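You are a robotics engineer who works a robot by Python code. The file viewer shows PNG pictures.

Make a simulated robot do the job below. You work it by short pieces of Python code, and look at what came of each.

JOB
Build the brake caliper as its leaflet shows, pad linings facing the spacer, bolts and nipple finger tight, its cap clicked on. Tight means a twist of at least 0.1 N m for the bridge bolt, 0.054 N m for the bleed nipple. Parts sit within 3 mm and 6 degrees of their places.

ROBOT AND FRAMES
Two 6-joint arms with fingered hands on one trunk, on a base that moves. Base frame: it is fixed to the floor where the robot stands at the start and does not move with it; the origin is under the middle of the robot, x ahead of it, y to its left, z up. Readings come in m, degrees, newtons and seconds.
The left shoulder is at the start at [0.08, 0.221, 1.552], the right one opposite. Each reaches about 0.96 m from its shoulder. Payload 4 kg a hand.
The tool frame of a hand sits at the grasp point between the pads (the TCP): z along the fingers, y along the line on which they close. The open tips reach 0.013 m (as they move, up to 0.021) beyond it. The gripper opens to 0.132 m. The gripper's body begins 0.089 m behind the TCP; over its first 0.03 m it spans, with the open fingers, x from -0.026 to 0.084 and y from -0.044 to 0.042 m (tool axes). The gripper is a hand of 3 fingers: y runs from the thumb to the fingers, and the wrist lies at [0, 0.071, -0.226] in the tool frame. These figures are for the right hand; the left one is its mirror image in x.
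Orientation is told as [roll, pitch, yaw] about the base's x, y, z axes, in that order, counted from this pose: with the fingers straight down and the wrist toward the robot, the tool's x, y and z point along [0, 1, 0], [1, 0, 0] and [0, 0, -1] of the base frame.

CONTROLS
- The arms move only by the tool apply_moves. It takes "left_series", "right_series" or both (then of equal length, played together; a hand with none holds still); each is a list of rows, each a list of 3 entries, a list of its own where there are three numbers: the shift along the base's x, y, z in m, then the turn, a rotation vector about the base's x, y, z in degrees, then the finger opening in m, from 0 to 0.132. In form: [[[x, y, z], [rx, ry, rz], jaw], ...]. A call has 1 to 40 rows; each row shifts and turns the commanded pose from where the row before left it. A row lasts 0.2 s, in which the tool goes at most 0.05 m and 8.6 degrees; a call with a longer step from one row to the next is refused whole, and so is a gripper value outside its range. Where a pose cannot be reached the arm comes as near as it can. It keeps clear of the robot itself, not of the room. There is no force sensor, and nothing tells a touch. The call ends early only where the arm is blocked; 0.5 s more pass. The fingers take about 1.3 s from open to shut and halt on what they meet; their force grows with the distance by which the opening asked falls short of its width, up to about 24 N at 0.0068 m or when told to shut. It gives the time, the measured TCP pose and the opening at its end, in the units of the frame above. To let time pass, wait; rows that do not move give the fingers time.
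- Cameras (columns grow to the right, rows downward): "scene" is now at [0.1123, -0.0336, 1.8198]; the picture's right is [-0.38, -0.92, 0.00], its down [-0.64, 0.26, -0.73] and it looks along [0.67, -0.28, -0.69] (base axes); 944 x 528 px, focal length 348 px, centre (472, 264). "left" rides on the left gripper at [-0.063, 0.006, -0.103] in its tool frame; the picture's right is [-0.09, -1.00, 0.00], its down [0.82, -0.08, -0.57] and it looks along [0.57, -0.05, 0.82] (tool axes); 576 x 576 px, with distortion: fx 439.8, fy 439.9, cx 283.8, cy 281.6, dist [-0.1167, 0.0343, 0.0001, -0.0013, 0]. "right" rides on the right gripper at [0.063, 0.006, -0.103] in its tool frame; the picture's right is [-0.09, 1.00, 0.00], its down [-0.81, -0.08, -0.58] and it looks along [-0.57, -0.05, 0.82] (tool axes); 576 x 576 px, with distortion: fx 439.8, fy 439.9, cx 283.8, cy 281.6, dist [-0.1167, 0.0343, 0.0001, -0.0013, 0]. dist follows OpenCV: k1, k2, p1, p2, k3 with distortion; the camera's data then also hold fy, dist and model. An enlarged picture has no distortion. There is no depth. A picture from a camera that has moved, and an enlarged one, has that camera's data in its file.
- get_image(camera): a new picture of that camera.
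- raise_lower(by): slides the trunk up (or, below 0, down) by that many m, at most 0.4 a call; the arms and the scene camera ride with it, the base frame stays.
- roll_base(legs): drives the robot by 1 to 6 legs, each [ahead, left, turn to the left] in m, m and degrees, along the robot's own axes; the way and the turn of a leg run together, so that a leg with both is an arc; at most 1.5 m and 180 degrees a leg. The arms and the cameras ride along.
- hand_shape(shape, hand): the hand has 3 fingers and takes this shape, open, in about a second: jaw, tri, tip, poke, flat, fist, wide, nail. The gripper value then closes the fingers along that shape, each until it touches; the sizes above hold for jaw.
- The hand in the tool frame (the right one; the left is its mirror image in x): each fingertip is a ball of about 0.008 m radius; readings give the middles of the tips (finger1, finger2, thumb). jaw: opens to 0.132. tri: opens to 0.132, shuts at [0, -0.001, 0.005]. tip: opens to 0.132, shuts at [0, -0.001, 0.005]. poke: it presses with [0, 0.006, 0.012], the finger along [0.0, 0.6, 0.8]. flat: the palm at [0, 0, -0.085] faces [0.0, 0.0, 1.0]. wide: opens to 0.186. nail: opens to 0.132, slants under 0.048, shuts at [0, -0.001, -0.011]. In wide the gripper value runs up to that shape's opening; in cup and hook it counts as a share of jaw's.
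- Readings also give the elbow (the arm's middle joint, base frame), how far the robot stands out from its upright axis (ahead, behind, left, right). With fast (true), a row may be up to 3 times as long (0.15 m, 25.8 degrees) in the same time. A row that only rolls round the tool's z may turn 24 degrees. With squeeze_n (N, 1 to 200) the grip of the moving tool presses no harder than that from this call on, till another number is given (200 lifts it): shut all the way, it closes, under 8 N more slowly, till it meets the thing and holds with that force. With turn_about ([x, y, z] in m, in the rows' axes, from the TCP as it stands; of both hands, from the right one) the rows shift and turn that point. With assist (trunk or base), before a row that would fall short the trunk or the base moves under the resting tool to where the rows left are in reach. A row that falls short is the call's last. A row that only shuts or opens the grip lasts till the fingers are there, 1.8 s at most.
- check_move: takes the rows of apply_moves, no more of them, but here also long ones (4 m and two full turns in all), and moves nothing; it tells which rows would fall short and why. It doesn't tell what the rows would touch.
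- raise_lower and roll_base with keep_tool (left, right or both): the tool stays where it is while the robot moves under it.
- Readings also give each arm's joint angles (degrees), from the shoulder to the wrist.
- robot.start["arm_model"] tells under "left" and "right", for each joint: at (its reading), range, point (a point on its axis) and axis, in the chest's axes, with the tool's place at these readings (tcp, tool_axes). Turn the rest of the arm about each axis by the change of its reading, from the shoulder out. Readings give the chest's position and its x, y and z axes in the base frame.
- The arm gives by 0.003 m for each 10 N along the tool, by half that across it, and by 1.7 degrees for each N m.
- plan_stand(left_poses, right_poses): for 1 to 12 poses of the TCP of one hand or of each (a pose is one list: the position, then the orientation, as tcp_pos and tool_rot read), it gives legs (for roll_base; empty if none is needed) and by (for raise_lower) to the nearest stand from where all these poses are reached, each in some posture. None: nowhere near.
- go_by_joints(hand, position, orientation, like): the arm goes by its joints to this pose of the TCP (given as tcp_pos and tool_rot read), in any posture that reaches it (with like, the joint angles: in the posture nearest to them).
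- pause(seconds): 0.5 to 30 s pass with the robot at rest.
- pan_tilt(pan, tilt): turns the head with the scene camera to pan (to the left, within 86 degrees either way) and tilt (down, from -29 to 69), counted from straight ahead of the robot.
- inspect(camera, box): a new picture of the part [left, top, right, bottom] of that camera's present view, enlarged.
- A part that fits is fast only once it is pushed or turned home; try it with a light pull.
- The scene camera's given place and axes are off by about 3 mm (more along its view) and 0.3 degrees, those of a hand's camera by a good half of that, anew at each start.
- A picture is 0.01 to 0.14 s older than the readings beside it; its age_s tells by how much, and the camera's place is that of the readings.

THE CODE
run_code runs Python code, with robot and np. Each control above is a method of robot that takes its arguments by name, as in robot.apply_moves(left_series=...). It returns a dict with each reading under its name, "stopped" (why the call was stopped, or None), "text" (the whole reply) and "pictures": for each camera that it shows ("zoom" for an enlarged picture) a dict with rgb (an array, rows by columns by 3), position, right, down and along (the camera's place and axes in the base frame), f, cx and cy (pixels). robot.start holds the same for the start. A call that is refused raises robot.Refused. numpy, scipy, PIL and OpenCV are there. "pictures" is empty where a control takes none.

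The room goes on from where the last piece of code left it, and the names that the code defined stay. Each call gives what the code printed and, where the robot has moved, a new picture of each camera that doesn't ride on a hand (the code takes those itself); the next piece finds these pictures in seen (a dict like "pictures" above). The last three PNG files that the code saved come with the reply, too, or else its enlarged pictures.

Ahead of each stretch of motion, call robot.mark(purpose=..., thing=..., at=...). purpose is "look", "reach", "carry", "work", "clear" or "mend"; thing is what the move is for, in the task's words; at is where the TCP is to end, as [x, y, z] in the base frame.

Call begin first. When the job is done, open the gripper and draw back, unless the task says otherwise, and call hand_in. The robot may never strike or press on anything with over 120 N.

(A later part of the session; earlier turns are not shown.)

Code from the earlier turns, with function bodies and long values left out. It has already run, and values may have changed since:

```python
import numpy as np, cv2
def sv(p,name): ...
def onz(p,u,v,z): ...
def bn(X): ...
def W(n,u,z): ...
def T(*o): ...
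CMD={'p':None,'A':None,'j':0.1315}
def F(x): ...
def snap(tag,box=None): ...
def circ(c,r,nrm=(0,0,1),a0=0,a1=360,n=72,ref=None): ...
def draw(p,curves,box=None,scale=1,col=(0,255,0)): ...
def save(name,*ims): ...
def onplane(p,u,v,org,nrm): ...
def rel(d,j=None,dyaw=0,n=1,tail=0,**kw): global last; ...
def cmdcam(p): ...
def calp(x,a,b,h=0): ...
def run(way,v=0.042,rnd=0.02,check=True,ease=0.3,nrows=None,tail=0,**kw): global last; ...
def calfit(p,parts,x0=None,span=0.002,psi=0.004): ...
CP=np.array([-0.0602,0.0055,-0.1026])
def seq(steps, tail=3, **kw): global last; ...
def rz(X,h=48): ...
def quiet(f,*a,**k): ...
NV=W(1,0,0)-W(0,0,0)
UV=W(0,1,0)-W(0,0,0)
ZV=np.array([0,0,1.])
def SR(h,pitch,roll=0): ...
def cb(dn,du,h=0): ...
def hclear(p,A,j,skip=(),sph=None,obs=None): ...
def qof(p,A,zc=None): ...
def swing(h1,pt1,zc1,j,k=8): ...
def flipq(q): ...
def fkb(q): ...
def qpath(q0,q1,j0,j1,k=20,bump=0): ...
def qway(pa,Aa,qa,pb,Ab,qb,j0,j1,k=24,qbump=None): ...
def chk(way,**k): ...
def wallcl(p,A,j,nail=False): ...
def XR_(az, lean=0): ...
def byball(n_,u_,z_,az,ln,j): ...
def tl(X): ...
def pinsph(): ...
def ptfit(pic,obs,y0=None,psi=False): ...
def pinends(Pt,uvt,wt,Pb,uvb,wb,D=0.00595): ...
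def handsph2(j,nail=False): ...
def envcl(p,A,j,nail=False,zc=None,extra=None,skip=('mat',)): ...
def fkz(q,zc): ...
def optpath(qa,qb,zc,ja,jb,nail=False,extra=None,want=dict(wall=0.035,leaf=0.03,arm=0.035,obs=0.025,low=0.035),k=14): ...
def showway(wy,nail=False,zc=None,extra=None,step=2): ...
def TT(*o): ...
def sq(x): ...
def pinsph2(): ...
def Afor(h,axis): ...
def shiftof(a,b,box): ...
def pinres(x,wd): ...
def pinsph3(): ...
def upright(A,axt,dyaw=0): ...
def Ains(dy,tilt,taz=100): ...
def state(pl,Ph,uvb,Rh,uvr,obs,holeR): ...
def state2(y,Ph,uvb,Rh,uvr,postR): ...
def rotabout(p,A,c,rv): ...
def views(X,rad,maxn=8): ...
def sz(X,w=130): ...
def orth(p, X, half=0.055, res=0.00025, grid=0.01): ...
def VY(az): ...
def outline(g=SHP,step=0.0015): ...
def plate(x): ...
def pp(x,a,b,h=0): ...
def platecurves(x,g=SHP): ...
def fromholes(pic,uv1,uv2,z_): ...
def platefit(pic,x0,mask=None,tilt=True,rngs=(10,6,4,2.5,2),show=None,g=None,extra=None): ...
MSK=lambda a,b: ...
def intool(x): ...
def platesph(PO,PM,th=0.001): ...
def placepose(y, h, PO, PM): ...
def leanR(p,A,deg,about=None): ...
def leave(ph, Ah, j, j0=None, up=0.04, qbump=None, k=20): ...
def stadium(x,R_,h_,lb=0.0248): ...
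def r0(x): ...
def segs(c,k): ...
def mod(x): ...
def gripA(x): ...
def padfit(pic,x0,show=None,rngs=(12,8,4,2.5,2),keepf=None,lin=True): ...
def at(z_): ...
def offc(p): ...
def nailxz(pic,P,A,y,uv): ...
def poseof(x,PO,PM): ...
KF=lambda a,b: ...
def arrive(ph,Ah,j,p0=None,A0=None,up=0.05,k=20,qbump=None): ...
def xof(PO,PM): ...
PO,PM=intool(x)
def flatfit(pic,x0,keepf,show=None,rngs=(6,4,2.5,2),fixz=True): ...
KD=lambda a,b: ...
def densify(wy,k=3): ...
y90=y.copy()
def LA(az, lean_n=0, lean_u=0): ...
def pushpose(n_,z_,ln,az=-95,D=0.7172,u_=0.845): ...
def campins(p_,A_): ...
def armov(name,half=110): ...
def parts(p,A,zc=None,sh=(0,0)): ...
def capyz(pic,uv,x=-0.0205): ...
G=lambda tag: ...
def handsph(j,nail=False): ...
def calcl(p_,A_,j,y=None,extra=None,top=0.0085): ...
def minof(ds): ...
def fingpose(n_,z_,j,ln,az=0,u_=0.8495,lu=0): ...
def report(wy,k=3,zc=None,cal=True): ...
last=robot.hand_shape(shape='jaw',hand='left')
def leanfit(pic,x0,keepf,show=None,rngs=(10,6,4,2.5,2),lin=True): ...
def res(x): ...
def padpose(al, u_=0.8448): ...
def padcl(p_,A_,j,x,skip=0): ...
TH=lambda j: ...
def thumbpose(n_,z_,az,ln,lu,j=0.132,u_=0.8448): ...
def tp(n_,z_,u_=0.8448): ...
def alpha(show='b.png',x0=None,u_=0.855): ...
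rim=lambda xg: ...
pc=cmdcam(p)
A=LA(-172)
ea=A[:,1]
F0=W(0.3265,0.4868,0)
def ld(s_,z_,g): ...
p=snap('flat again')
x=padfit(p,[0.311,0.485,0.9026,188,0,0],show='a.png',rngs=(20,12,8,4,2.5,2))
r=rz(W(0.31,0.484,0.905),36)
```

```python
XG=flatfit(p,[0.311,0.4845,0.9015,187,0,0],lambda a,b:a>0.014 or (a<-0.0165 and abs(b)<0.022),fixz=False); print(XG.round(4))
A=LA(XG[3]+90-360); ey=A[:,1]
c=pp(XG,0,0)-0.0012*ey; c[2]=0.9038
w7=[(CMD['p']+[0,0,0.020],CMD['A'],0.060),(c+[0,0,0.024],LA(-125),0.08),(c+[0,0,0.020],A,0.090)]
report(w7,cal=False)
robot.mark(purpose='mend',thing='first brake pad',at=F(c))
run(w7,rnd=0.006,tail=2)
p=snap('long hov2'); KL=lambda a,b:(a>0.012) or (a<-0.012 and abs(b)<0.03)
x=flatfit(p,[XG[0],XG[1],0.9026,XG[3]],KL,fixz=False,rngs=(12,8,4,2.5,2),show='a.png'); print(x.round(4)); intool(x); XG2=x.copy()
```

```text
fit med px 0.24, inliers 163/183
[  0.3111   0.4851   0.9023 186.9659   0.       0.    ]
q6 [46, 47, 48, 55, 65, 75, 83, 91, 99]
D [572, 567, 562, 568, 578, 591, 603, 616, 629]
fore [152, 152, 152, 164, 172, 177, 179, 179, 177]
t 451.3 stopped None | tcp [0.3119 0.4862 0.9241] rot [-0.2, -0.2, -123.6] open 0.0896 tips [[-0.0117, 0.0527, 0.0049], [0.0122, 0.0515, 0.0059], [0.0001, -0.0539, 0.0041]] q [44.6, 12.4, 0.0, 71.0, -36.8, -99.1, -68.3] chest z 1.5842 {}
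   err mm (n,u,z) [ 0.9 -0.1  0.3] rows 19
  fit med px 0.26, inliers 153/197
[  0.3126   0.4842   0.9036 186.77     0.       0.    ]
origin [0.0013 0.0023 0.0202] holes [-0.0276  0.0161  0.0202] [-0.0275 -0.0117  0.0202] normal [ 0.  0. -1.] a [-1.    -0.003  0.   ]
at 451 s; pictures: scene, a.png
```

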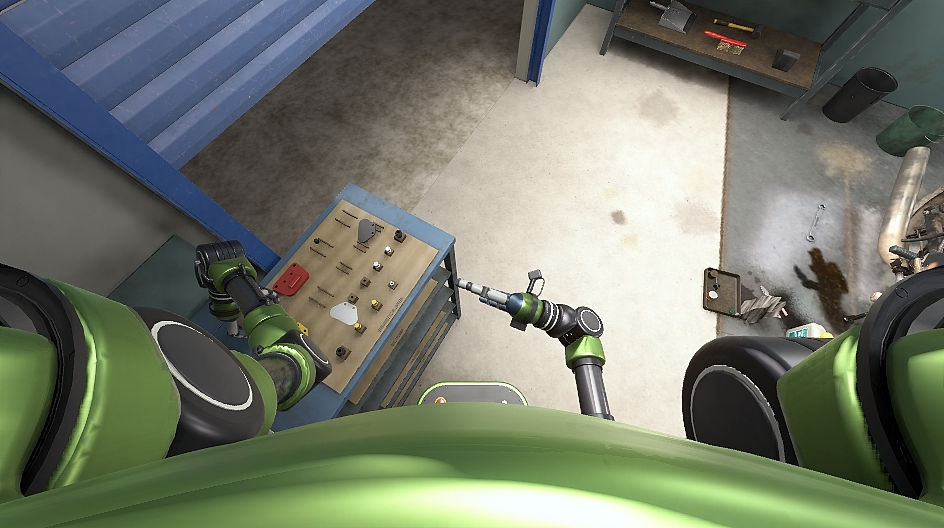

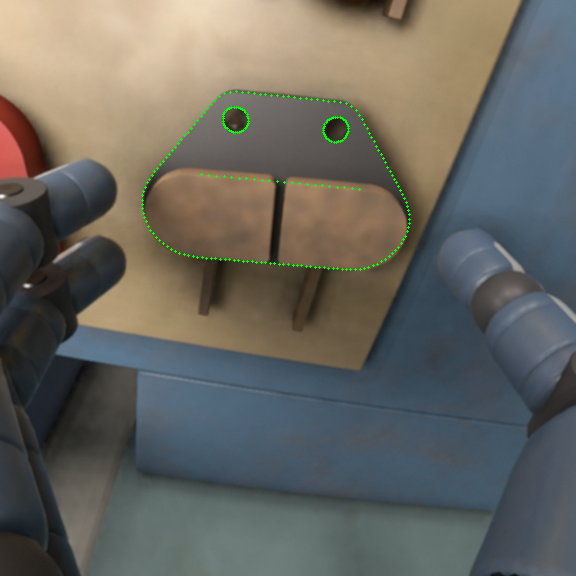

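```python
c=CMD['p']+A@[0.0015,0.0016,0]; c[2]=0.904
run([(c,A,0.088)],nrows=4,tail=1)
p=snap('long low2'); x=flatfit(p,XG2,KL,fixz=False,show='a.png'); print(x.round(4)); intool(x)
r=rz(W(0.312,0.47,0.905),36); sv(r,'b.png')
```

```text
t 452.5 stopped None | tcp [0.3144 0.4864 0.9046] rot [-0.2, -0.2, -123.7] open 0.089 tips [[-0.0117, 0.0527, 0.0049], [0.0122, 0.0515, 0.0059], [-0.0008, -0.0539, 0.0045]] q [44.5, 13.7, 0.0, 66.0, -36.5, -96.0, -66.1] chest z 1.5842 {}
   err mm (n,u,z) [1.7 1.5 0.6] rows 5
  fit med px 0.34, inliers 166/197
[  0.3122   0.4838   0.9035 186.7549   0.       0.    ]
origin [-0.0006  0.0011  0.0005] holes [-0.0296  0.0149  0.0005] [-0.0295 -0.0129  0.0005] normal [ 0.  0. -1.] a [-1.    -0.004  0.   ]
at 452 s; pictures: scene, a.png, b.png
```

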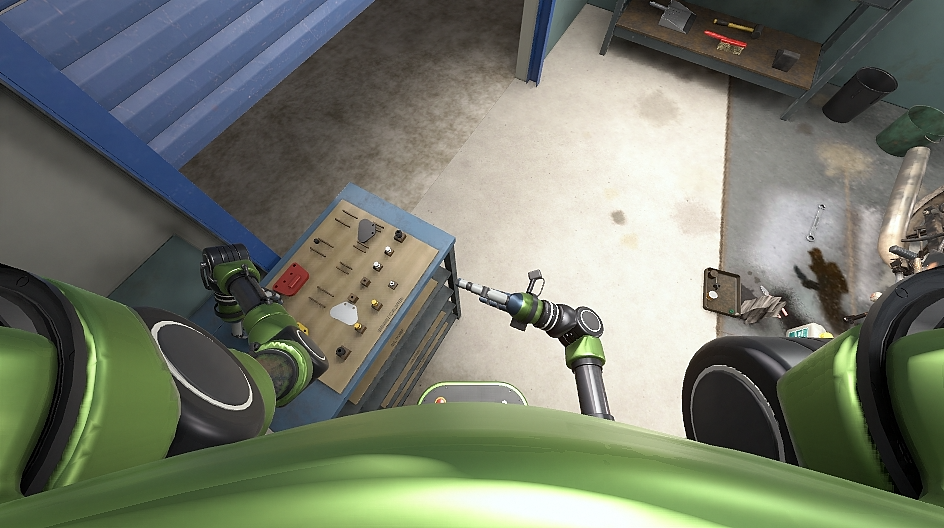

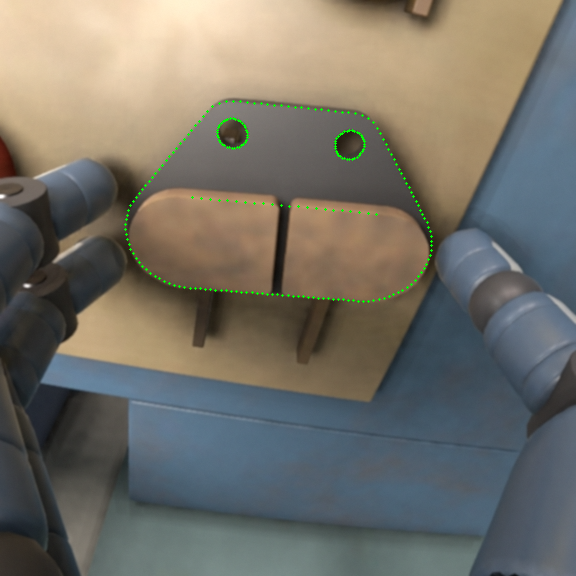

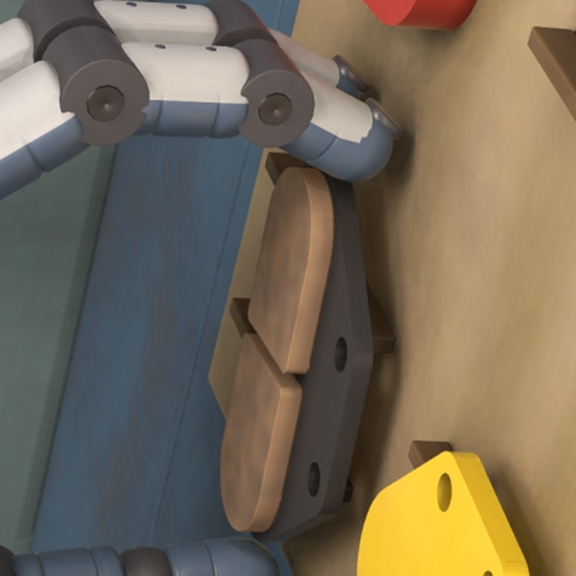

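```python
rel([0,0,0],j=0.0,tail=1,squeeze_n=14)
def lfit(tag,x0=None,show='a.png'):
    global PO,PM
    p=snap(tag); x=padfit(p,xof(PO,PM) if x0 is None else x0,show=show,keepf=lambda a,b:(a>0.016) or (a<-0.014 and abs(b)<0.03),rngs=(8,5,3,2),lin=False); PO,PM=intool(x); return p,x
p,x=lfit('long closed',x)
robot.mark(purpose='carry',thing='first brake pad',at=F(calp(y90,0,0,0.014)))
seq([(0,0,0.002),(0,0,0.003),(0,0,0.004),(0,0,0.003)],tail=1)
p,x=lfit('long lifted'); P_l=p
r=rz(W(0.312,0.47,0.915),36); sv(r,'b.png')
```

```text
t 453.9 stopped None | tcp [0.3142 0.4868 0.9047] rot [-0.2, -0.2, -123.7] open 0.0745 tips [[-0.0118, 0.0446, 0.0052], [0.0116, 0.0447, 0.0054], [0.0001, -0.0467, 0.0044]] q [44.5, 13.7, 0.0, 66.0, -36.5, -96.0, -66.1] chest z 1.5842 {}
   err mm [1.6 1.9 0.7]
  fit med px 0.15, inliers 151/169
origin [-0.0007  0.0014  0.0007] holes [-0.0298  0.015   0.0008] [-0.0295 -0.0128  0.001 ] normal [-0.008 -0.007 -1.   ] a [-1.    -0.01   0.008]
t 455.3 stopped None | tcp [0.3141 0.4856 0.9174] rot [-0.2, -0.2, -123.7] open 0.0721 tips [[-0.0118, 0.0446, 0.0052], [0.0119, 0.0441, 0.0046], [0.0, -0.0458, 0.0043]] q [44.5, 13.1, 0.0, 68.9, -36.7, -97.8, -67.4] chest z 1.5841 {}
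   err mm [1.4 0.7 1.4] cmd z 0.9160
  fit med px 0.25, inliers 130/169
origin [-0.001   0.0012  0.0024] holes [-0.03    0.0149  0.0019] [-0.0299 -0.0129  0.0033] normal [-0.008 -0.052 -0.999] a [-1.    -0.006  0.008]
at 455 s; pictures: scene, a.png, b.png
```

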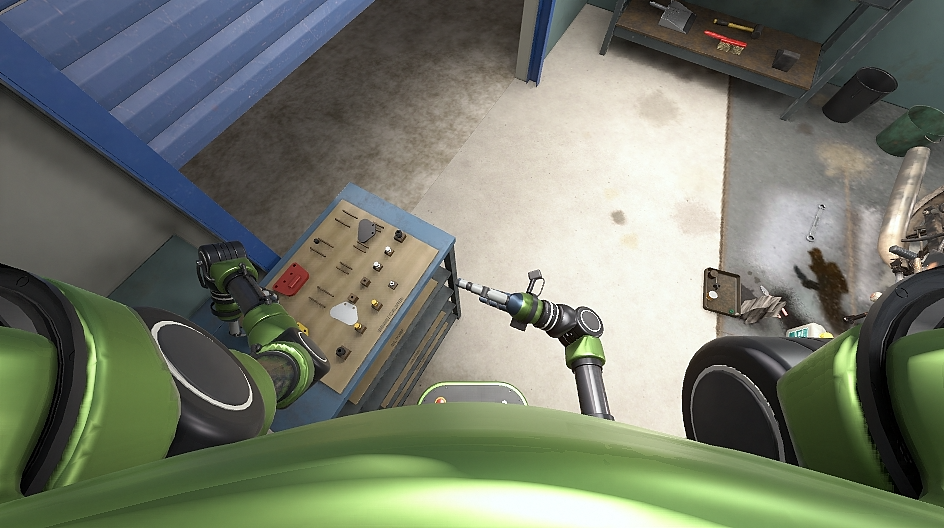

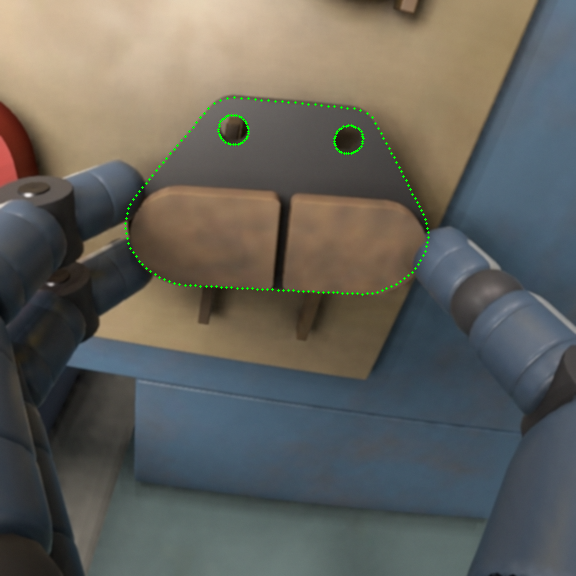

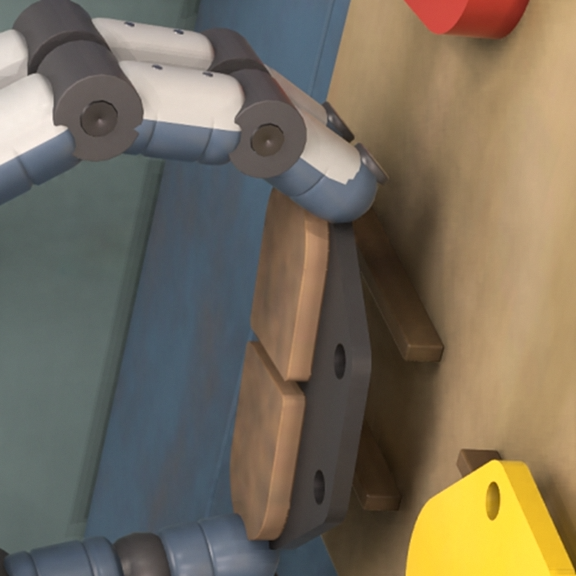

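```python
p1=W(0.325,0.487,0.917); A1=LA(-40,-3)
report([(p1,A1,0.0)],cal=False)
run([(p1,A1,0.0)],v=0.036,tail=1)
p,x=lfit('long turned')
r=rz(W(0.32,0.48,0.915),36); sv(r,'b.png')
```

```text
q6 [103, 108, 111]
D [646, 654, 661]
fore [172, 166, 159]
t 457.8 stopped None | tcp [0.3269 0.4871 0.9172] rot [1.7, -2.2, -80.7] open 0.0721 tips [[-0.0118, 0.0446, 0.0052], [0.0119, 0.0441, 0.0046], [0.0004, -0.0456, 0.0039]] q [48.9, 20.2, 0.0, 59.2, -19.9, -111.7, -30.3] chest z 1.585 {}
   err mm (n,u,z) [1.9 0.1 0.2] rows 11
  fit med px 0.24, inliers 157/169
origin [-0.001   0.0007  0.0027] holes [-0.0299  0.0145  0.0021] [-0.0298 -0.0133  0.0034] normal [-0.003 -0.047 -0.999] a [-1.    -0.005  0.003]
at 458 s; pictures: scene, a.png, b.png
```

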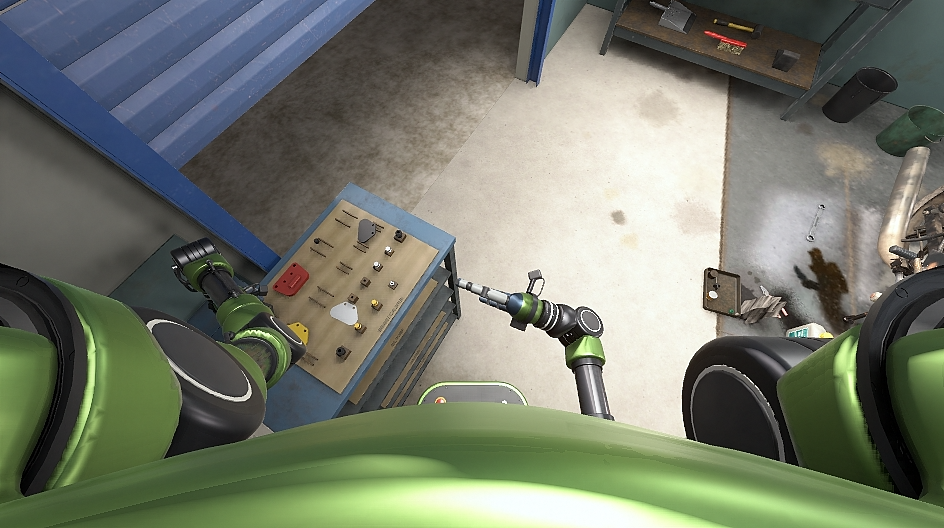

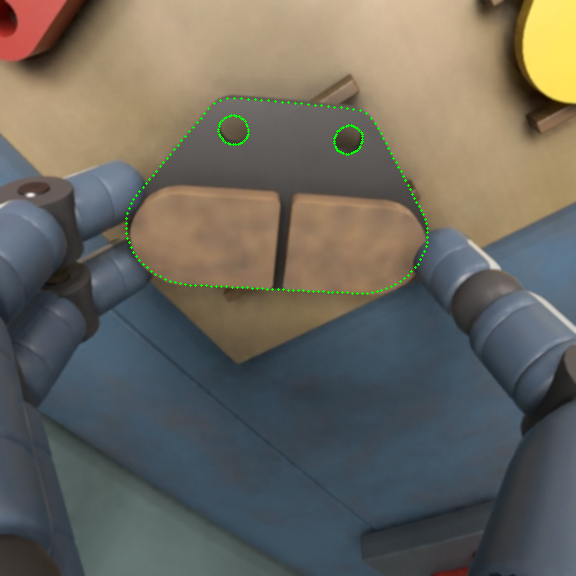

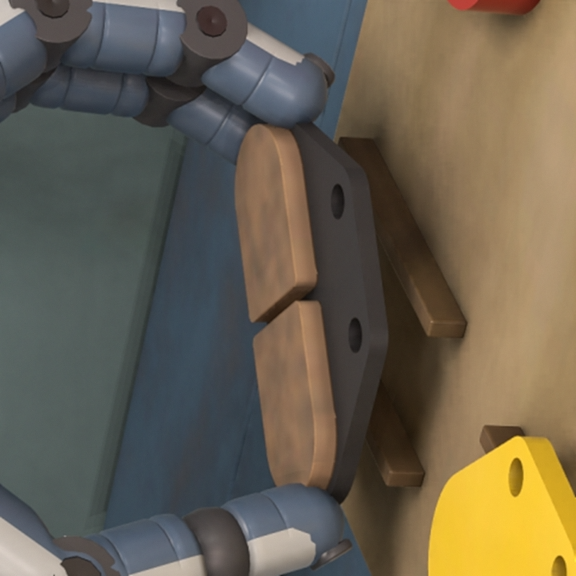

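```python
ph,Ah=placepose(y90,0.0575,PO,PM); print(bn(ph).round(4),parts(ph,Ah))
PS=platesph(PO,PM,0.0045)
w8=[(W(0.345,0.53,0.925),LA(-42,-3),0.0),(W(0.372,0.62,0.945),LA(-44,-3),0.0),(W(0.372,0.70,0.982),LA(-46,-2),0.0),(W(0.368,0.77,0.997),LA(-38,0),0.0),(W(0.364,0.812,0.996),LA(-8,-1),0.0),(W(0.360,0.818,0.996),LA(35,-2),0.0),(ph+[0,0,0.002]+0.003*NV,LA(70,-1),0.0),(ph,Ah,0.0)]
report(w8,cal=False); ds=densify(w8)
print(minof([calcl(p_,A_,0.075) for p_,A_,j in ds])); print(minof([calcl(p_,A_,0,extra=PS) for p_,A_,j in ds])); print([int(qof(p_,A_)[6]) for p_,A_,j in ds if qof(p_,A_) is not None])
```

```text
[0.3514 0.8186 0.9931] {'fore': np.float64(0.05723253015433836), 'wr': np.float64(0.11015644898961663), 'hand': np.float64(0.11078528168292717), 'q6': np.float64(106.42779802601322), 'D': np.float64(0.6940507786065162)}
q6 [111, 110, 109, 108, 107, 105, 106, 106, 106, 106, 106, 106, 109, 110, 110, 112, 113, 113, 113, 113, 111, 110, 108, 106]
D [662, 663, 664, 664, 666, 669, 664, 660, 657, 662, 668, 675, 685, 695, 704, 710, 712, 711, 709, 705, 699, 698, 696, 694]
fore [151, 143, 136, 120, 105, 91, 79, 69, 62, 57, 55, 58, 64, 74, 86, 95, 98, 94, 88, 80, 70, 66, 62, 57]
{'house': 0.0464, 'stack': 0.0389, 'pins': 0.0155, 'posts': 0.0179, 'boss': 0.058, 'ears': 0.044, 'base': 0.0573, 'rib': 0.093, 'board': 0.0866, 'wall': 0.0346}
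{'house': 0.047, 'stack': 0.0414, 'pins': 0.0098, 'posts': 0.0214, 'boss': 0.0593, 'ears': 0.0452, 'base': 0.0591, 'rib': 0.1117, 'board': 0.1799, 'wall': 0.0961}
[-31, -34, -36, -40, -44, -47, -52, -56, -60, -60, -60, -60, -52, -43, -34, -21, -8, 4, 15, 26, 37, 43, 49, 54]
at 458 s; pictures: none, as the robot has not moved
```

```python
run(w8[:4],rnd=0.02,v=0.03,tail=1)
p,x=lfit('long mid')
```

```text
t 461.2 stopped None | tcp [0.3691 0.7716 0.9972] rot [0.0, -0.1, -78.5] open 0.0723 tips [[-0.0125, 0.0444, 0.0047], [0.0119, 0.0441, 0.0046], [0.0004, -0.0456, 0.0039]] q [79.4, 32.6, 0.0, 52.6, -34.2, -106.3, -60.9] chest z 1.5852 {}
   err mm (n,u,z) [1.1 1.6 0.2] rows 15
  fit med px 0.35, inliers 112/169
origin [-0.0005  0.0012  0.0044] holes [-0.0292  0.0152  0.0071] [-0.0292 -0.0125  0.0081] normal [-0.111 -0.036 -0.993] a [-0.994  0.006  0.111]
at 461 s; pictures: scene, a.png
```

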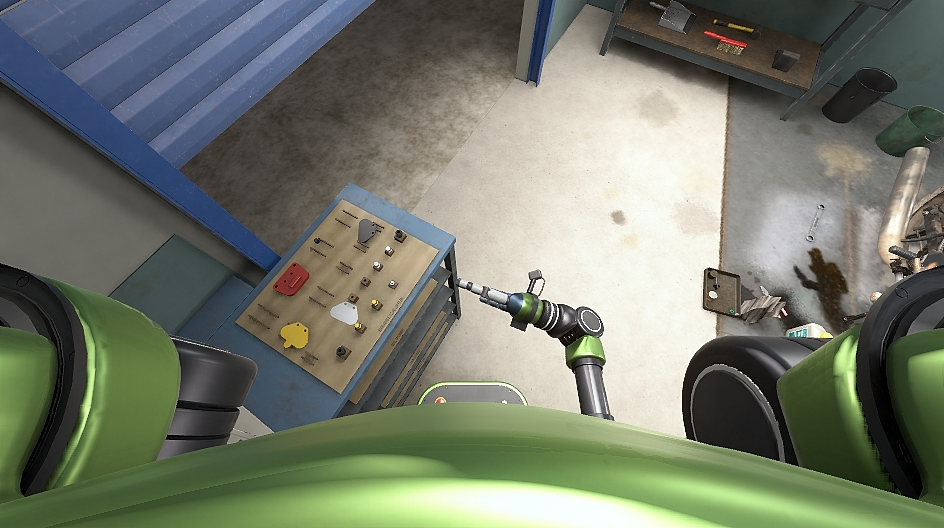

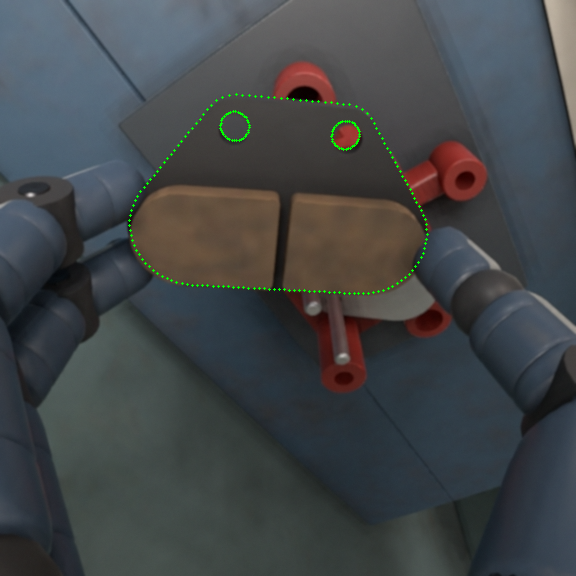

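```python
a_=G('long turned')['rgb']; b_=G('long mid')['rgb']
def cr(im,g=1): return cv2.resize(np.clip((im[80:310,115:445]/255.)**g*255,0,255).astype(np.uint8),None,fx=2.4,fy=2.4,interpolation=cv2.INTER_CUBIC)
save('a.png',np.concatenate([cr(a_),cr(b_,0.6)],0))
r=rz(W(0.365,0.775,0.985),34); sv(r,'b.png')
```

```text
at 461 s; pictures: a.png, b.png
```

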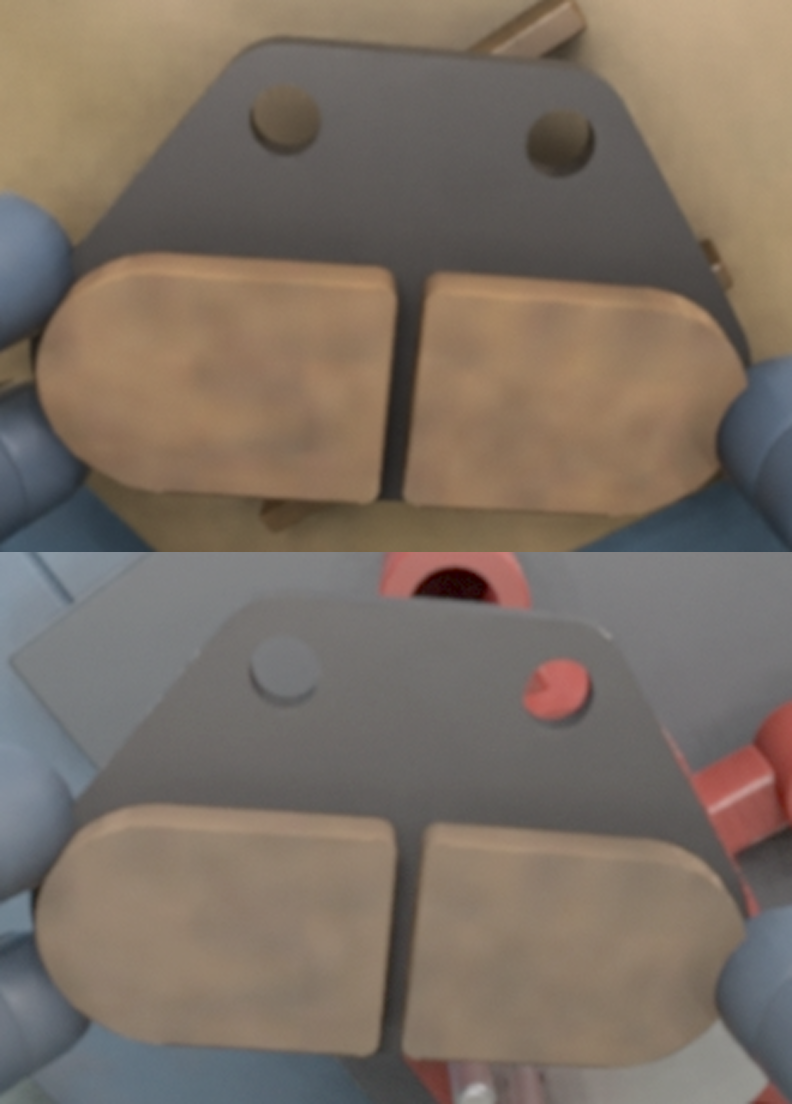

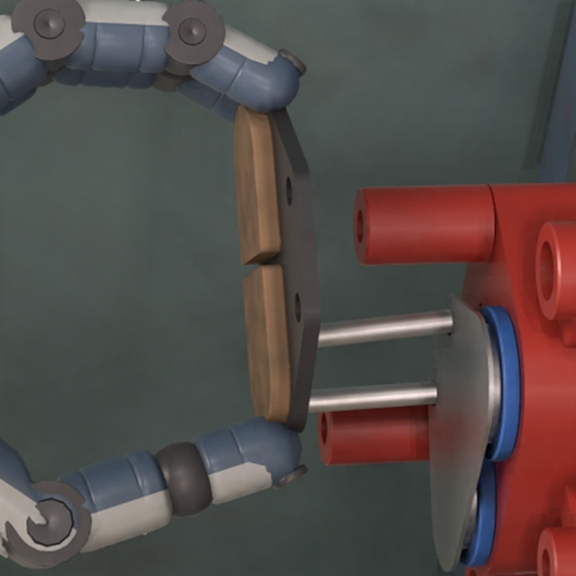

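```python
Lt=G('long turned'); cm0=(CMD['p'].copy(),CMD['A'].copy())
CMD['p'],CMD['A']=Lt['cmd'],Lt['cmdA']
xt=padfit(Lt,[0.325,0.487,0.9143,-130.3,2.7,0],keepf=lambda a,b:(a>0.016) or (a<-0.014 and abs(b)<0.03),rngs=(12,8,5,3,2),lin=False); PO,PM=intool(xt)
CMD['p'],CMD['A']=cm0
xc=xof(PO,PM); tt=np.array(last['left_fingertips']); cv=platecurves(xc)+[stadium(xc,0.0139,0.005)]
for t in tt:
    c=CMD['p']+CMD['A']@(t-[0,0,0.002]); d=c-r['position']; d/=np.linalg.norm(d); cv.append(circ(c,0.008,d))
cv+=[circ(calp(y90,0.0388,-0.0378,0.033),0.0095)]
save('b.png',draw(r,cv,box=[180,20,440,520],scale=2))
```

```text
fit med px 0.25, inliers 157/169
origin [-0.001   0.0007  0.0027] holes [-0.0299  0.0145  0.0021] [-0.0298 -0.0133  0.0034] normal [-0.003 -0.047 -0.999] a [-1.    -0.005  0.003]
at 461 s; pictures: b.png
```

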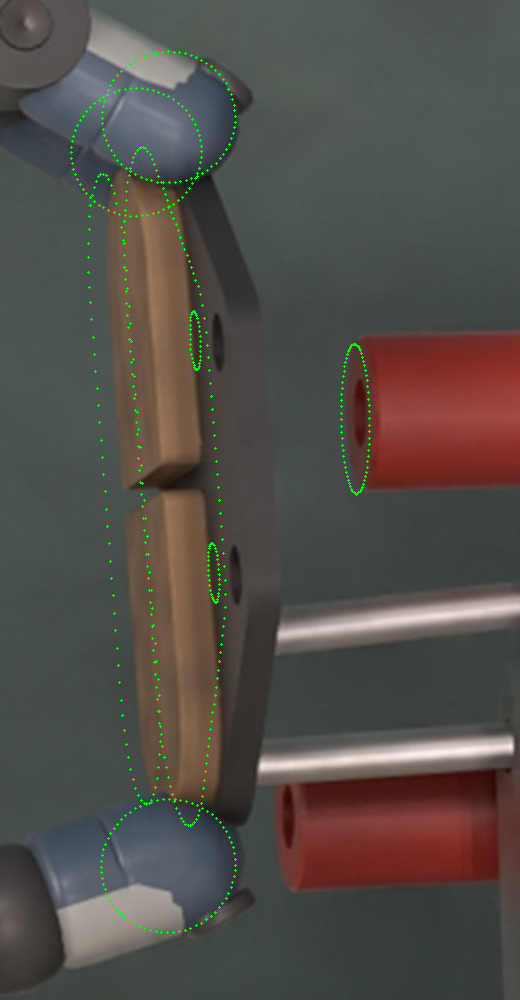

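```python
PO=CP+(PO-CP)*1.02; print(PO.round(4))
ph,Ah=placepose(y90,0.0565,PO,PM); print(bn(ph).round(4))
PS=platesph(PO,PM,0.0045)
w9=[(W(0.364,0.812,0.997),LA(-8,-3),0.0),(W(0.360,0.818,0.997),LA(35,-4),0.0),(ph+[0,0,0.002]+0.003*NV,LA(70,-2),0.0),(ph,Ah,0.0)]
report(w9,cal=False); ds=densify(w9)
print(minof([calcl(p_,A_,0.075) for p_,A_,j in ds])); print(minof([calcl(p_,A_,0,extra=PS) for p_,A_,j in ds]))
run(w9,rnd=0.01,v=0.034,tail=2)
p=snap('long hov cal'); sv(p,'a.png')
r=rz(W(0.365,0.815,0.98),30); sv(r,'b.png')
```

```text
[0.0002 0.0006 0.0048]
[0.3525 0.8188 0.9943]
q6 [109, 110, 111, 113, 114, 115, 114, 113, 111, 110, 108, 106]
D [682, 689, 696, 701, 704, 703, 703, 700, 696, 696, 695, 693]
fore [62, 69, 76, 83, 85, 83, 80, 74, 67, 65, 61, 57]
{'house': 0.0481, 'stack': 0.0401, 'pins': 0.0172, 'posts': 0.0191, 'boss': 0.0574, 'ears': 0.0527, 'base': 0.0776, 'rib': 0.0914, 'board': 0.0876, 'wall': 0.0396}
{'house': 0.0504, 'stack': 0.0426, 'pins': 0.0089, 'posts': 0.0205, 'boss': 0.0568, 'ears': 0.0566, 'base': 0.0799, 'rib': 0.1113, 'board': 0.1812, 'wall': 0.0961}
t 468.3 stopped None | tcp [0.3532 0.8189 0.9946] rot [-0.1, 2.4, 49.4] open 0.0722 tips [[-0.0125, 0.0444, 0.0047], [0.0119, 0.0441, 0.0046], [0.0004, -0.0456, 0.0039]] q [97.6, 37.8, 0.0, 42.7, 33.8, -106.4, 54.6] chest z 1.585 {}
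   err mm (n,u,z) [0.7 0.1 0.3] rows 31
at 468 s; pictures: scene, a.png, b.png
```

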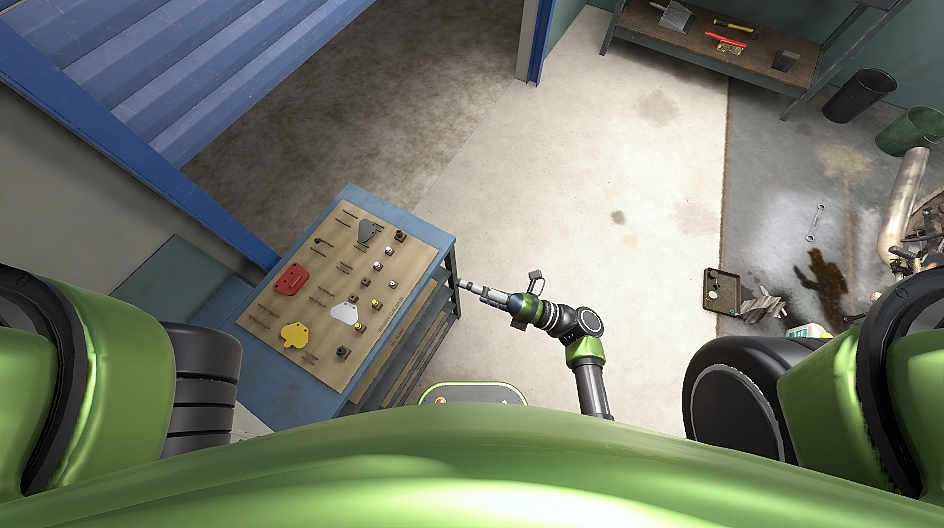

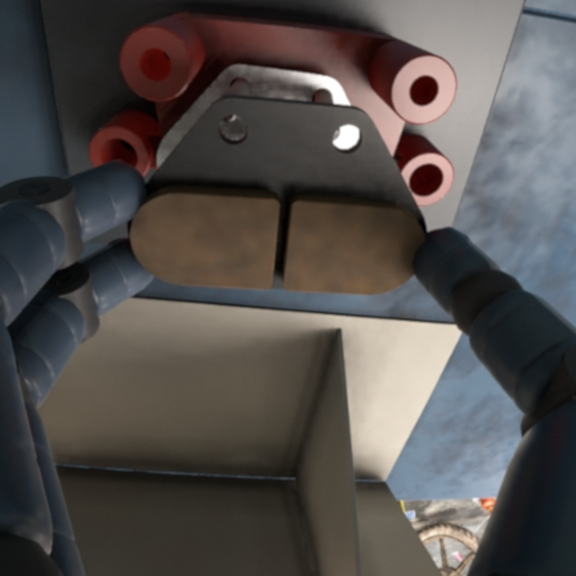

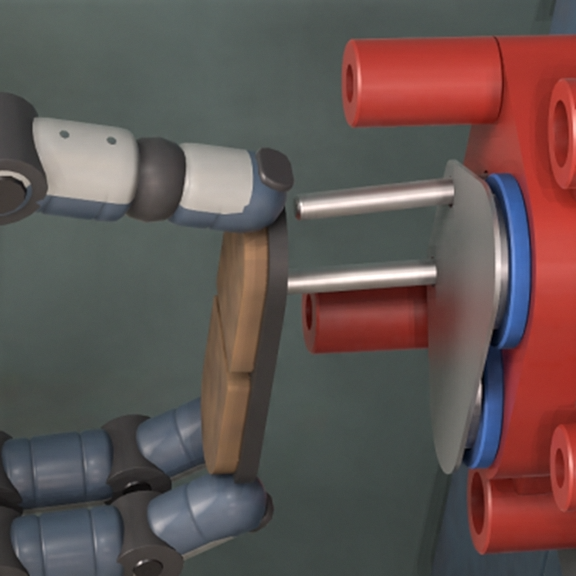

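```python
pz=snap('cal z',[80,0,470,390]); y1,m=calfit(pz,['postL','postoL','postR','postoR','earR'],y90); print(y1.round(4))
def pintop(pic,uv,y,box=9):
    pc=cmdcam(pic); X=onz(pc,uv[0],uv[1],y[2]+0.044); return (bn(X)-y[:3]).round(4)
La=G('pad1 fell'); ya=calfit(La,['postL','postoL','postR','earR','nip'],y90)[0]; print(ya.round(4))
Lb=G('poke2'); yb=calfit(Lb,['earL','earR','nip'],y90)[0]; print(yb.round(4))
Lm=G('long mid')
def crop(im,c,h=24,s=6): return cv2.resize(np.ascontiguousarray(im[c[1]-h:c[1]+h,c[0]-h:c[0]+h]),None,fx=s,fy=s,interpolation=cv2.INTER_CUBIC)
cs_=[(La,(200,122)),(La,(370,124)),(Lb,(226,27)),(Lb,(359,27)),(Lm,(313,306)),(Lm,(342,357))]
ims=[crop(L['rgb'],c) for L,c in cs_]
save('a.png',np.concatenate([np.concatenate(ims[0::2],1),np.concatenate(ims[1::2],1)],0))
p2=snap('holes z',[200,60,380,240]); sv(p2,'b.png')
```

```text
fit med px 0.27, inliers 145/225
[ 0.3522  0.8192  0.934  -0.0007]
  fit med px 0.25, inliers 161/206
[ 0.3517  0.8185  0.9327 -0.0036]
  fit med px 0.23, inliers 110/116
[ 0.3518  0.8186  0.9335 -0.0053]
at 468 s; pictures: a.png, b.png
```

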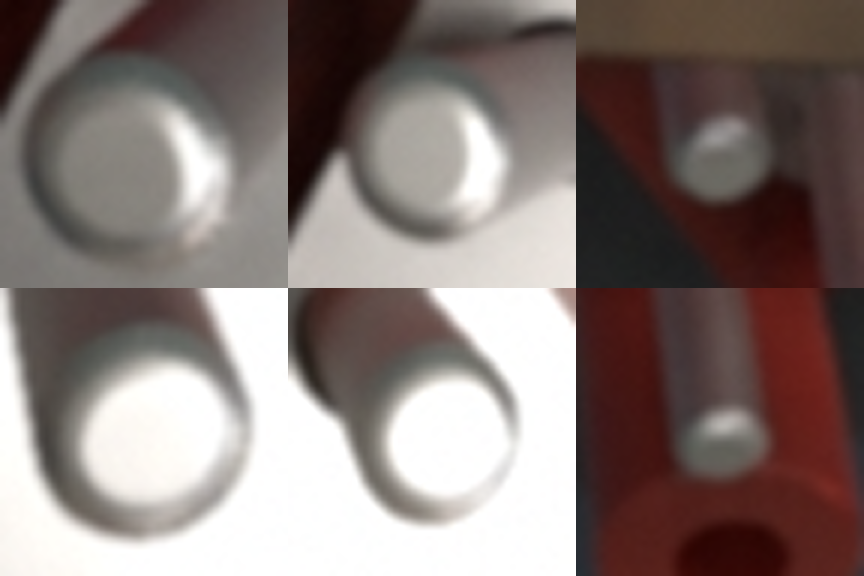

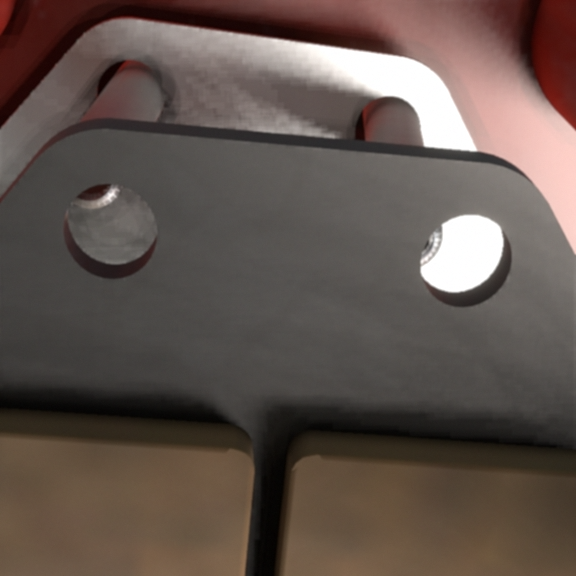

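```python
tL=[(cmdcam(La),195.6,124.3),(cmdcam(Lb),223.3,27.3)]; tR=[(cmdcam(La),371.1,123.6),(cmdcam(Lb),360.9,27.3)]
print('tri L',T(*tL),'tri R',T(*tR))
for nm,L,y,uvs in (('a',La,ya,[(195.6,124.3),(371.1,123.6)]),('b',Lb,yb,[(223.3,27.3),(360.9,27.3)])): print(nm,[pintop(L,uv,y) for uv in uvs])
pc2=cmdcam(p2); pL=calp(y1,0,0,0)
PLs=[np.mean([pintop(La,(195.6,124.3),ya),pintop(Lb,(223.3,27.3),yb)],0),np.mean([pintop(La,(371.1,123.6),ya),pintop(Lb,(360.9,27.3),yb)],0)]
PW=[W(*(y1[:3]+q)) for q in PLs]
xc=xof(PO,PM)
hz=bn(pp(xc,0.0289,0))[2]
HW=[onz(pc2,111,230,hz),onz(pc2,465,260,hz)]
print('holes',[bn(h).round(4) for h in HW],'pins',[bn(q).round(4) for q in PW])
save('b.png',draw(pc2,[circ(q,0.0024) for q in PW]+[circ(h,0.00357) for h in HW]))
```

```text
tri L (array([0.3819, 0.8363, 0.9748]), array([0.1, 0.1])) tri R (array([0.3786, 0.8076, 0.9749]), array([0., 0.]))
a [array([0.0306, 0.0173, 0.044 ]), array([ 0.0274, -0.0106,  0.044 ])]
b [array([0.0303, 0.0175, 0.044 ]), array([ 0.027 , -0.0107,  0.044 ])]
holes [array([0.3814, 0.834 , 0.9895]), array([0.3813, 0.806 , 0.9895])] pins [array([0.3827, 0.8366, 0.978 ]), array([0.3794, 0.8085, 0.978 ])]
at 468 s; pictures: b.png
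```

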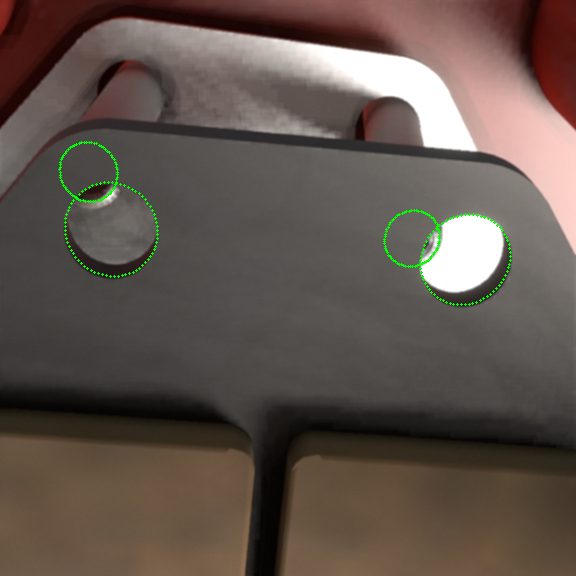

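```python
hm=(HW[0]+HW[1])/2; pm_=(PW[0]+PW[1])/2
ang=lambda a,b:np.degrees(np.arctan2((a-b)@UV,(a-b)@NV))
dy=ang(*PW)-ang(*HW); sh=pm_-hm; sh[2]=0; print(dy,(sh@NV,sh@UV))
p1,A1=rotabout(CMD['p'],CMD['A'],hm,dy*ZV); p1=p1+sh+[0,0,-0.0068]
print(parts(p1,A1))
run([(p1,A1,0.0)],nrows=4,tail=2)
p2=snap('holes z2',[200,60,380,240]); sv(p2,'a.png')
r=rz(W(0.375,0.815,0.975),18); sv(r,'b.png')
```

```text
-6.443412777720837 (np.float64(-0.0002599906827104254), np.float64(0.002532144641768285))
{'fore': np.float64(0.06620120600469989), 'wr': np.float64(0.11696996030127949), 'hand': np.float64(0.11377058064547246), 'q6': np.float64(106.2493950223344), 'D': np.float64(0.7059956349894426)}
t 469.5 stopped None | tcp [0.3543 0.825  0.9882] rot [-0.2, 2.5, 43.0] open 0.0722 tips [[-0.0125, 0.0444, 0.0047], [0.0119, 0.0441, 0.0046], [0.0004, -0.0456, 0.0039]] q [97.5, 41.9, 0.0, 34.1, 30.6, -105.7, 46.6] chest z 1.585 {}
   err mm (n,u,z) [2.  0.4 0.7] rows 6
at 470 s; pictures: scene, a.png, b.png
```

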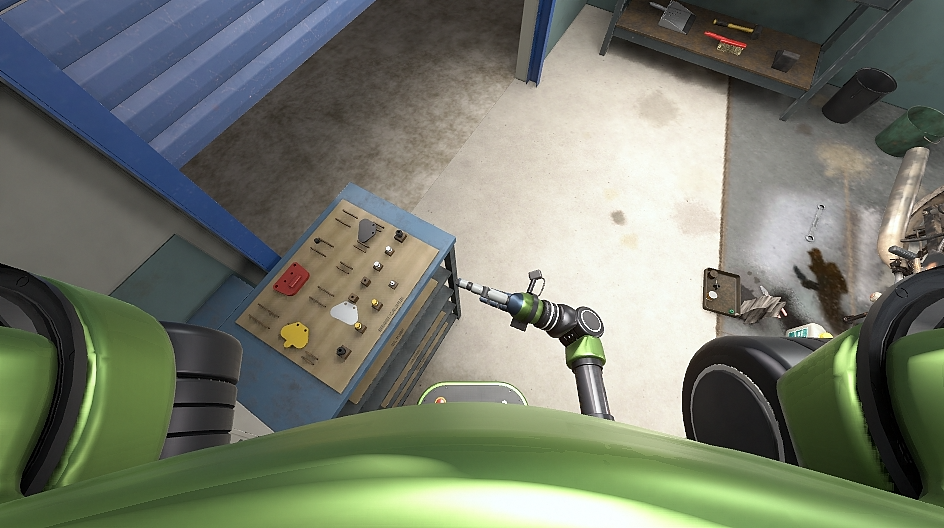

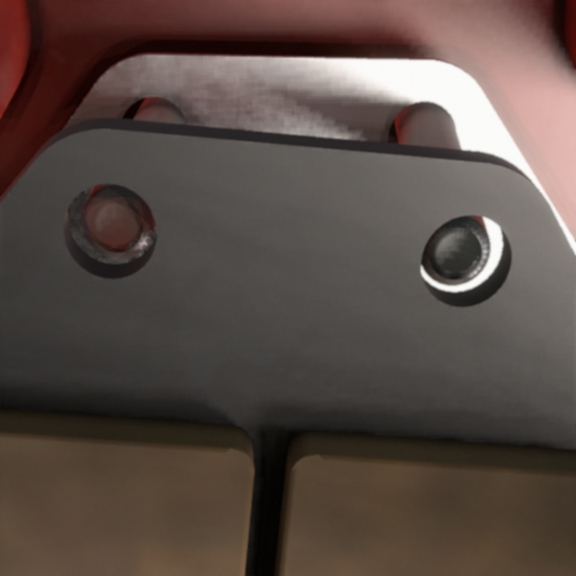

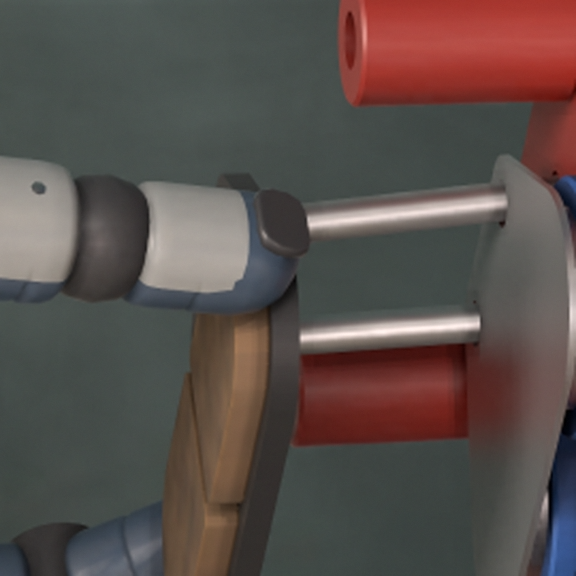

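```python
seq([(-0.0003,0,-0.002),(0,0,-0.002),(0,0,-0.0025),(0,0,-0.0025)],tail=2)
p2=snap('holes z3',[200,60,380,240]); sv(p2,'a.png')
r=rz(W(0.375,0.815,0.97),22); sv(r,'b.png')
```

```text
t 470.8 stopped None | tcp [0.3543 0.8246 0.9789] rot [-0.1, 2.5, 43.0] open 0.0722 tips [[-0.0125, 0.0444, 0.0047], [0.0119, 0.0441, 0.0046], [0.0004, -0.0456, 0.0039]] q [97.5, 43.3, 0.0, 29.8, 30.2, -103.3, 45.2] chest z 1.585 {}
   err mm [2.3 0.  0.4] cmd z 0.9785
at 471 s; pictures: scene, a.png, b.png
```

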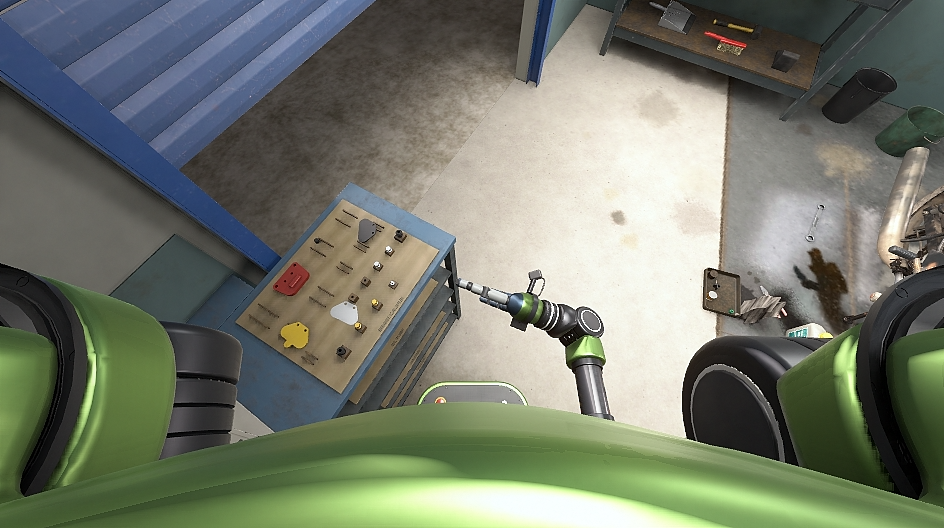

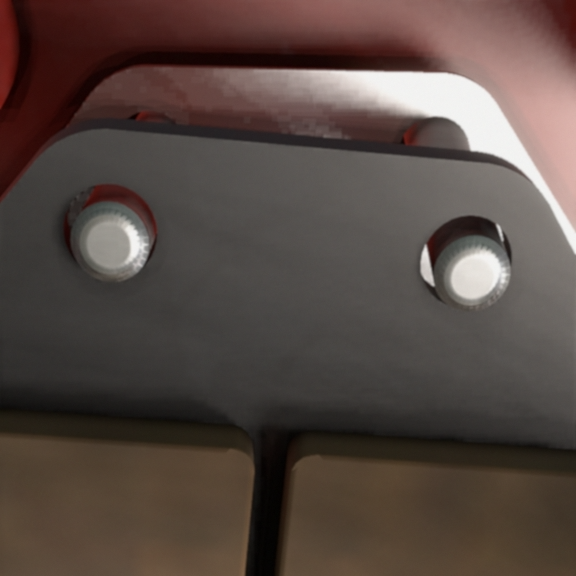

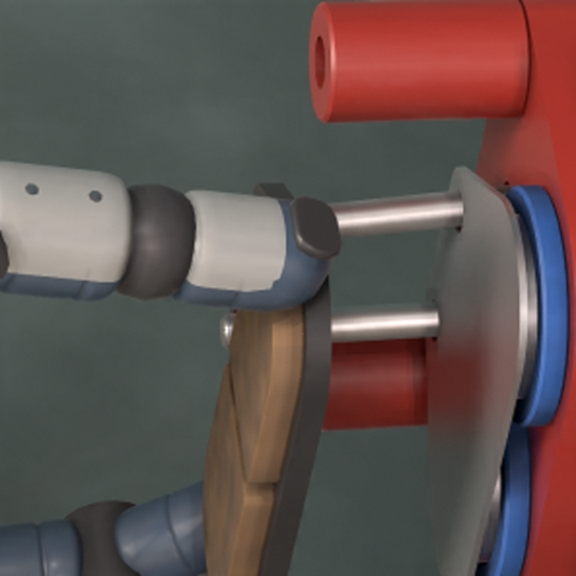

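```python
pn=ph-0.0003*NV-0.0008*UV
w10=[(np.r_[pn[:2],0.968],Ah,0.0),(np.r_[pn[:2],0.9512],Ah,0.0)]
report(w10,k=1,cal=False)
run(w10,rnd=0.002,nrows=9,tail=1,ease=0.2)
p=snap('pad1 down'); sv(p,'a.png')
r=rz(W(0.36,0.815,0.955),26); sv(r,'b.png')
```

```text
q6 [100, 95]
D [707, 716]
fore [51, 52]
t 473.1 stopped None | tcp [0.3538 0.8177 0.9512] rot [0.1, 2.3, 49.3] open 0.0722 tips [[-0.0125, 0.0444, 0.0047], [0.0119, 0.0441, 0.0046], [0.0004, -0.0456, 0.0039]] q [97.4, 45.1, 0.0, 21.3, 32.5, -94.5, 46.8] chest z 1.585 {}
   err mm (n,u,z) [ 1.5 -0.3  0. ] rows 10
at 473 s; pictures: scene, a.png, b.png
```

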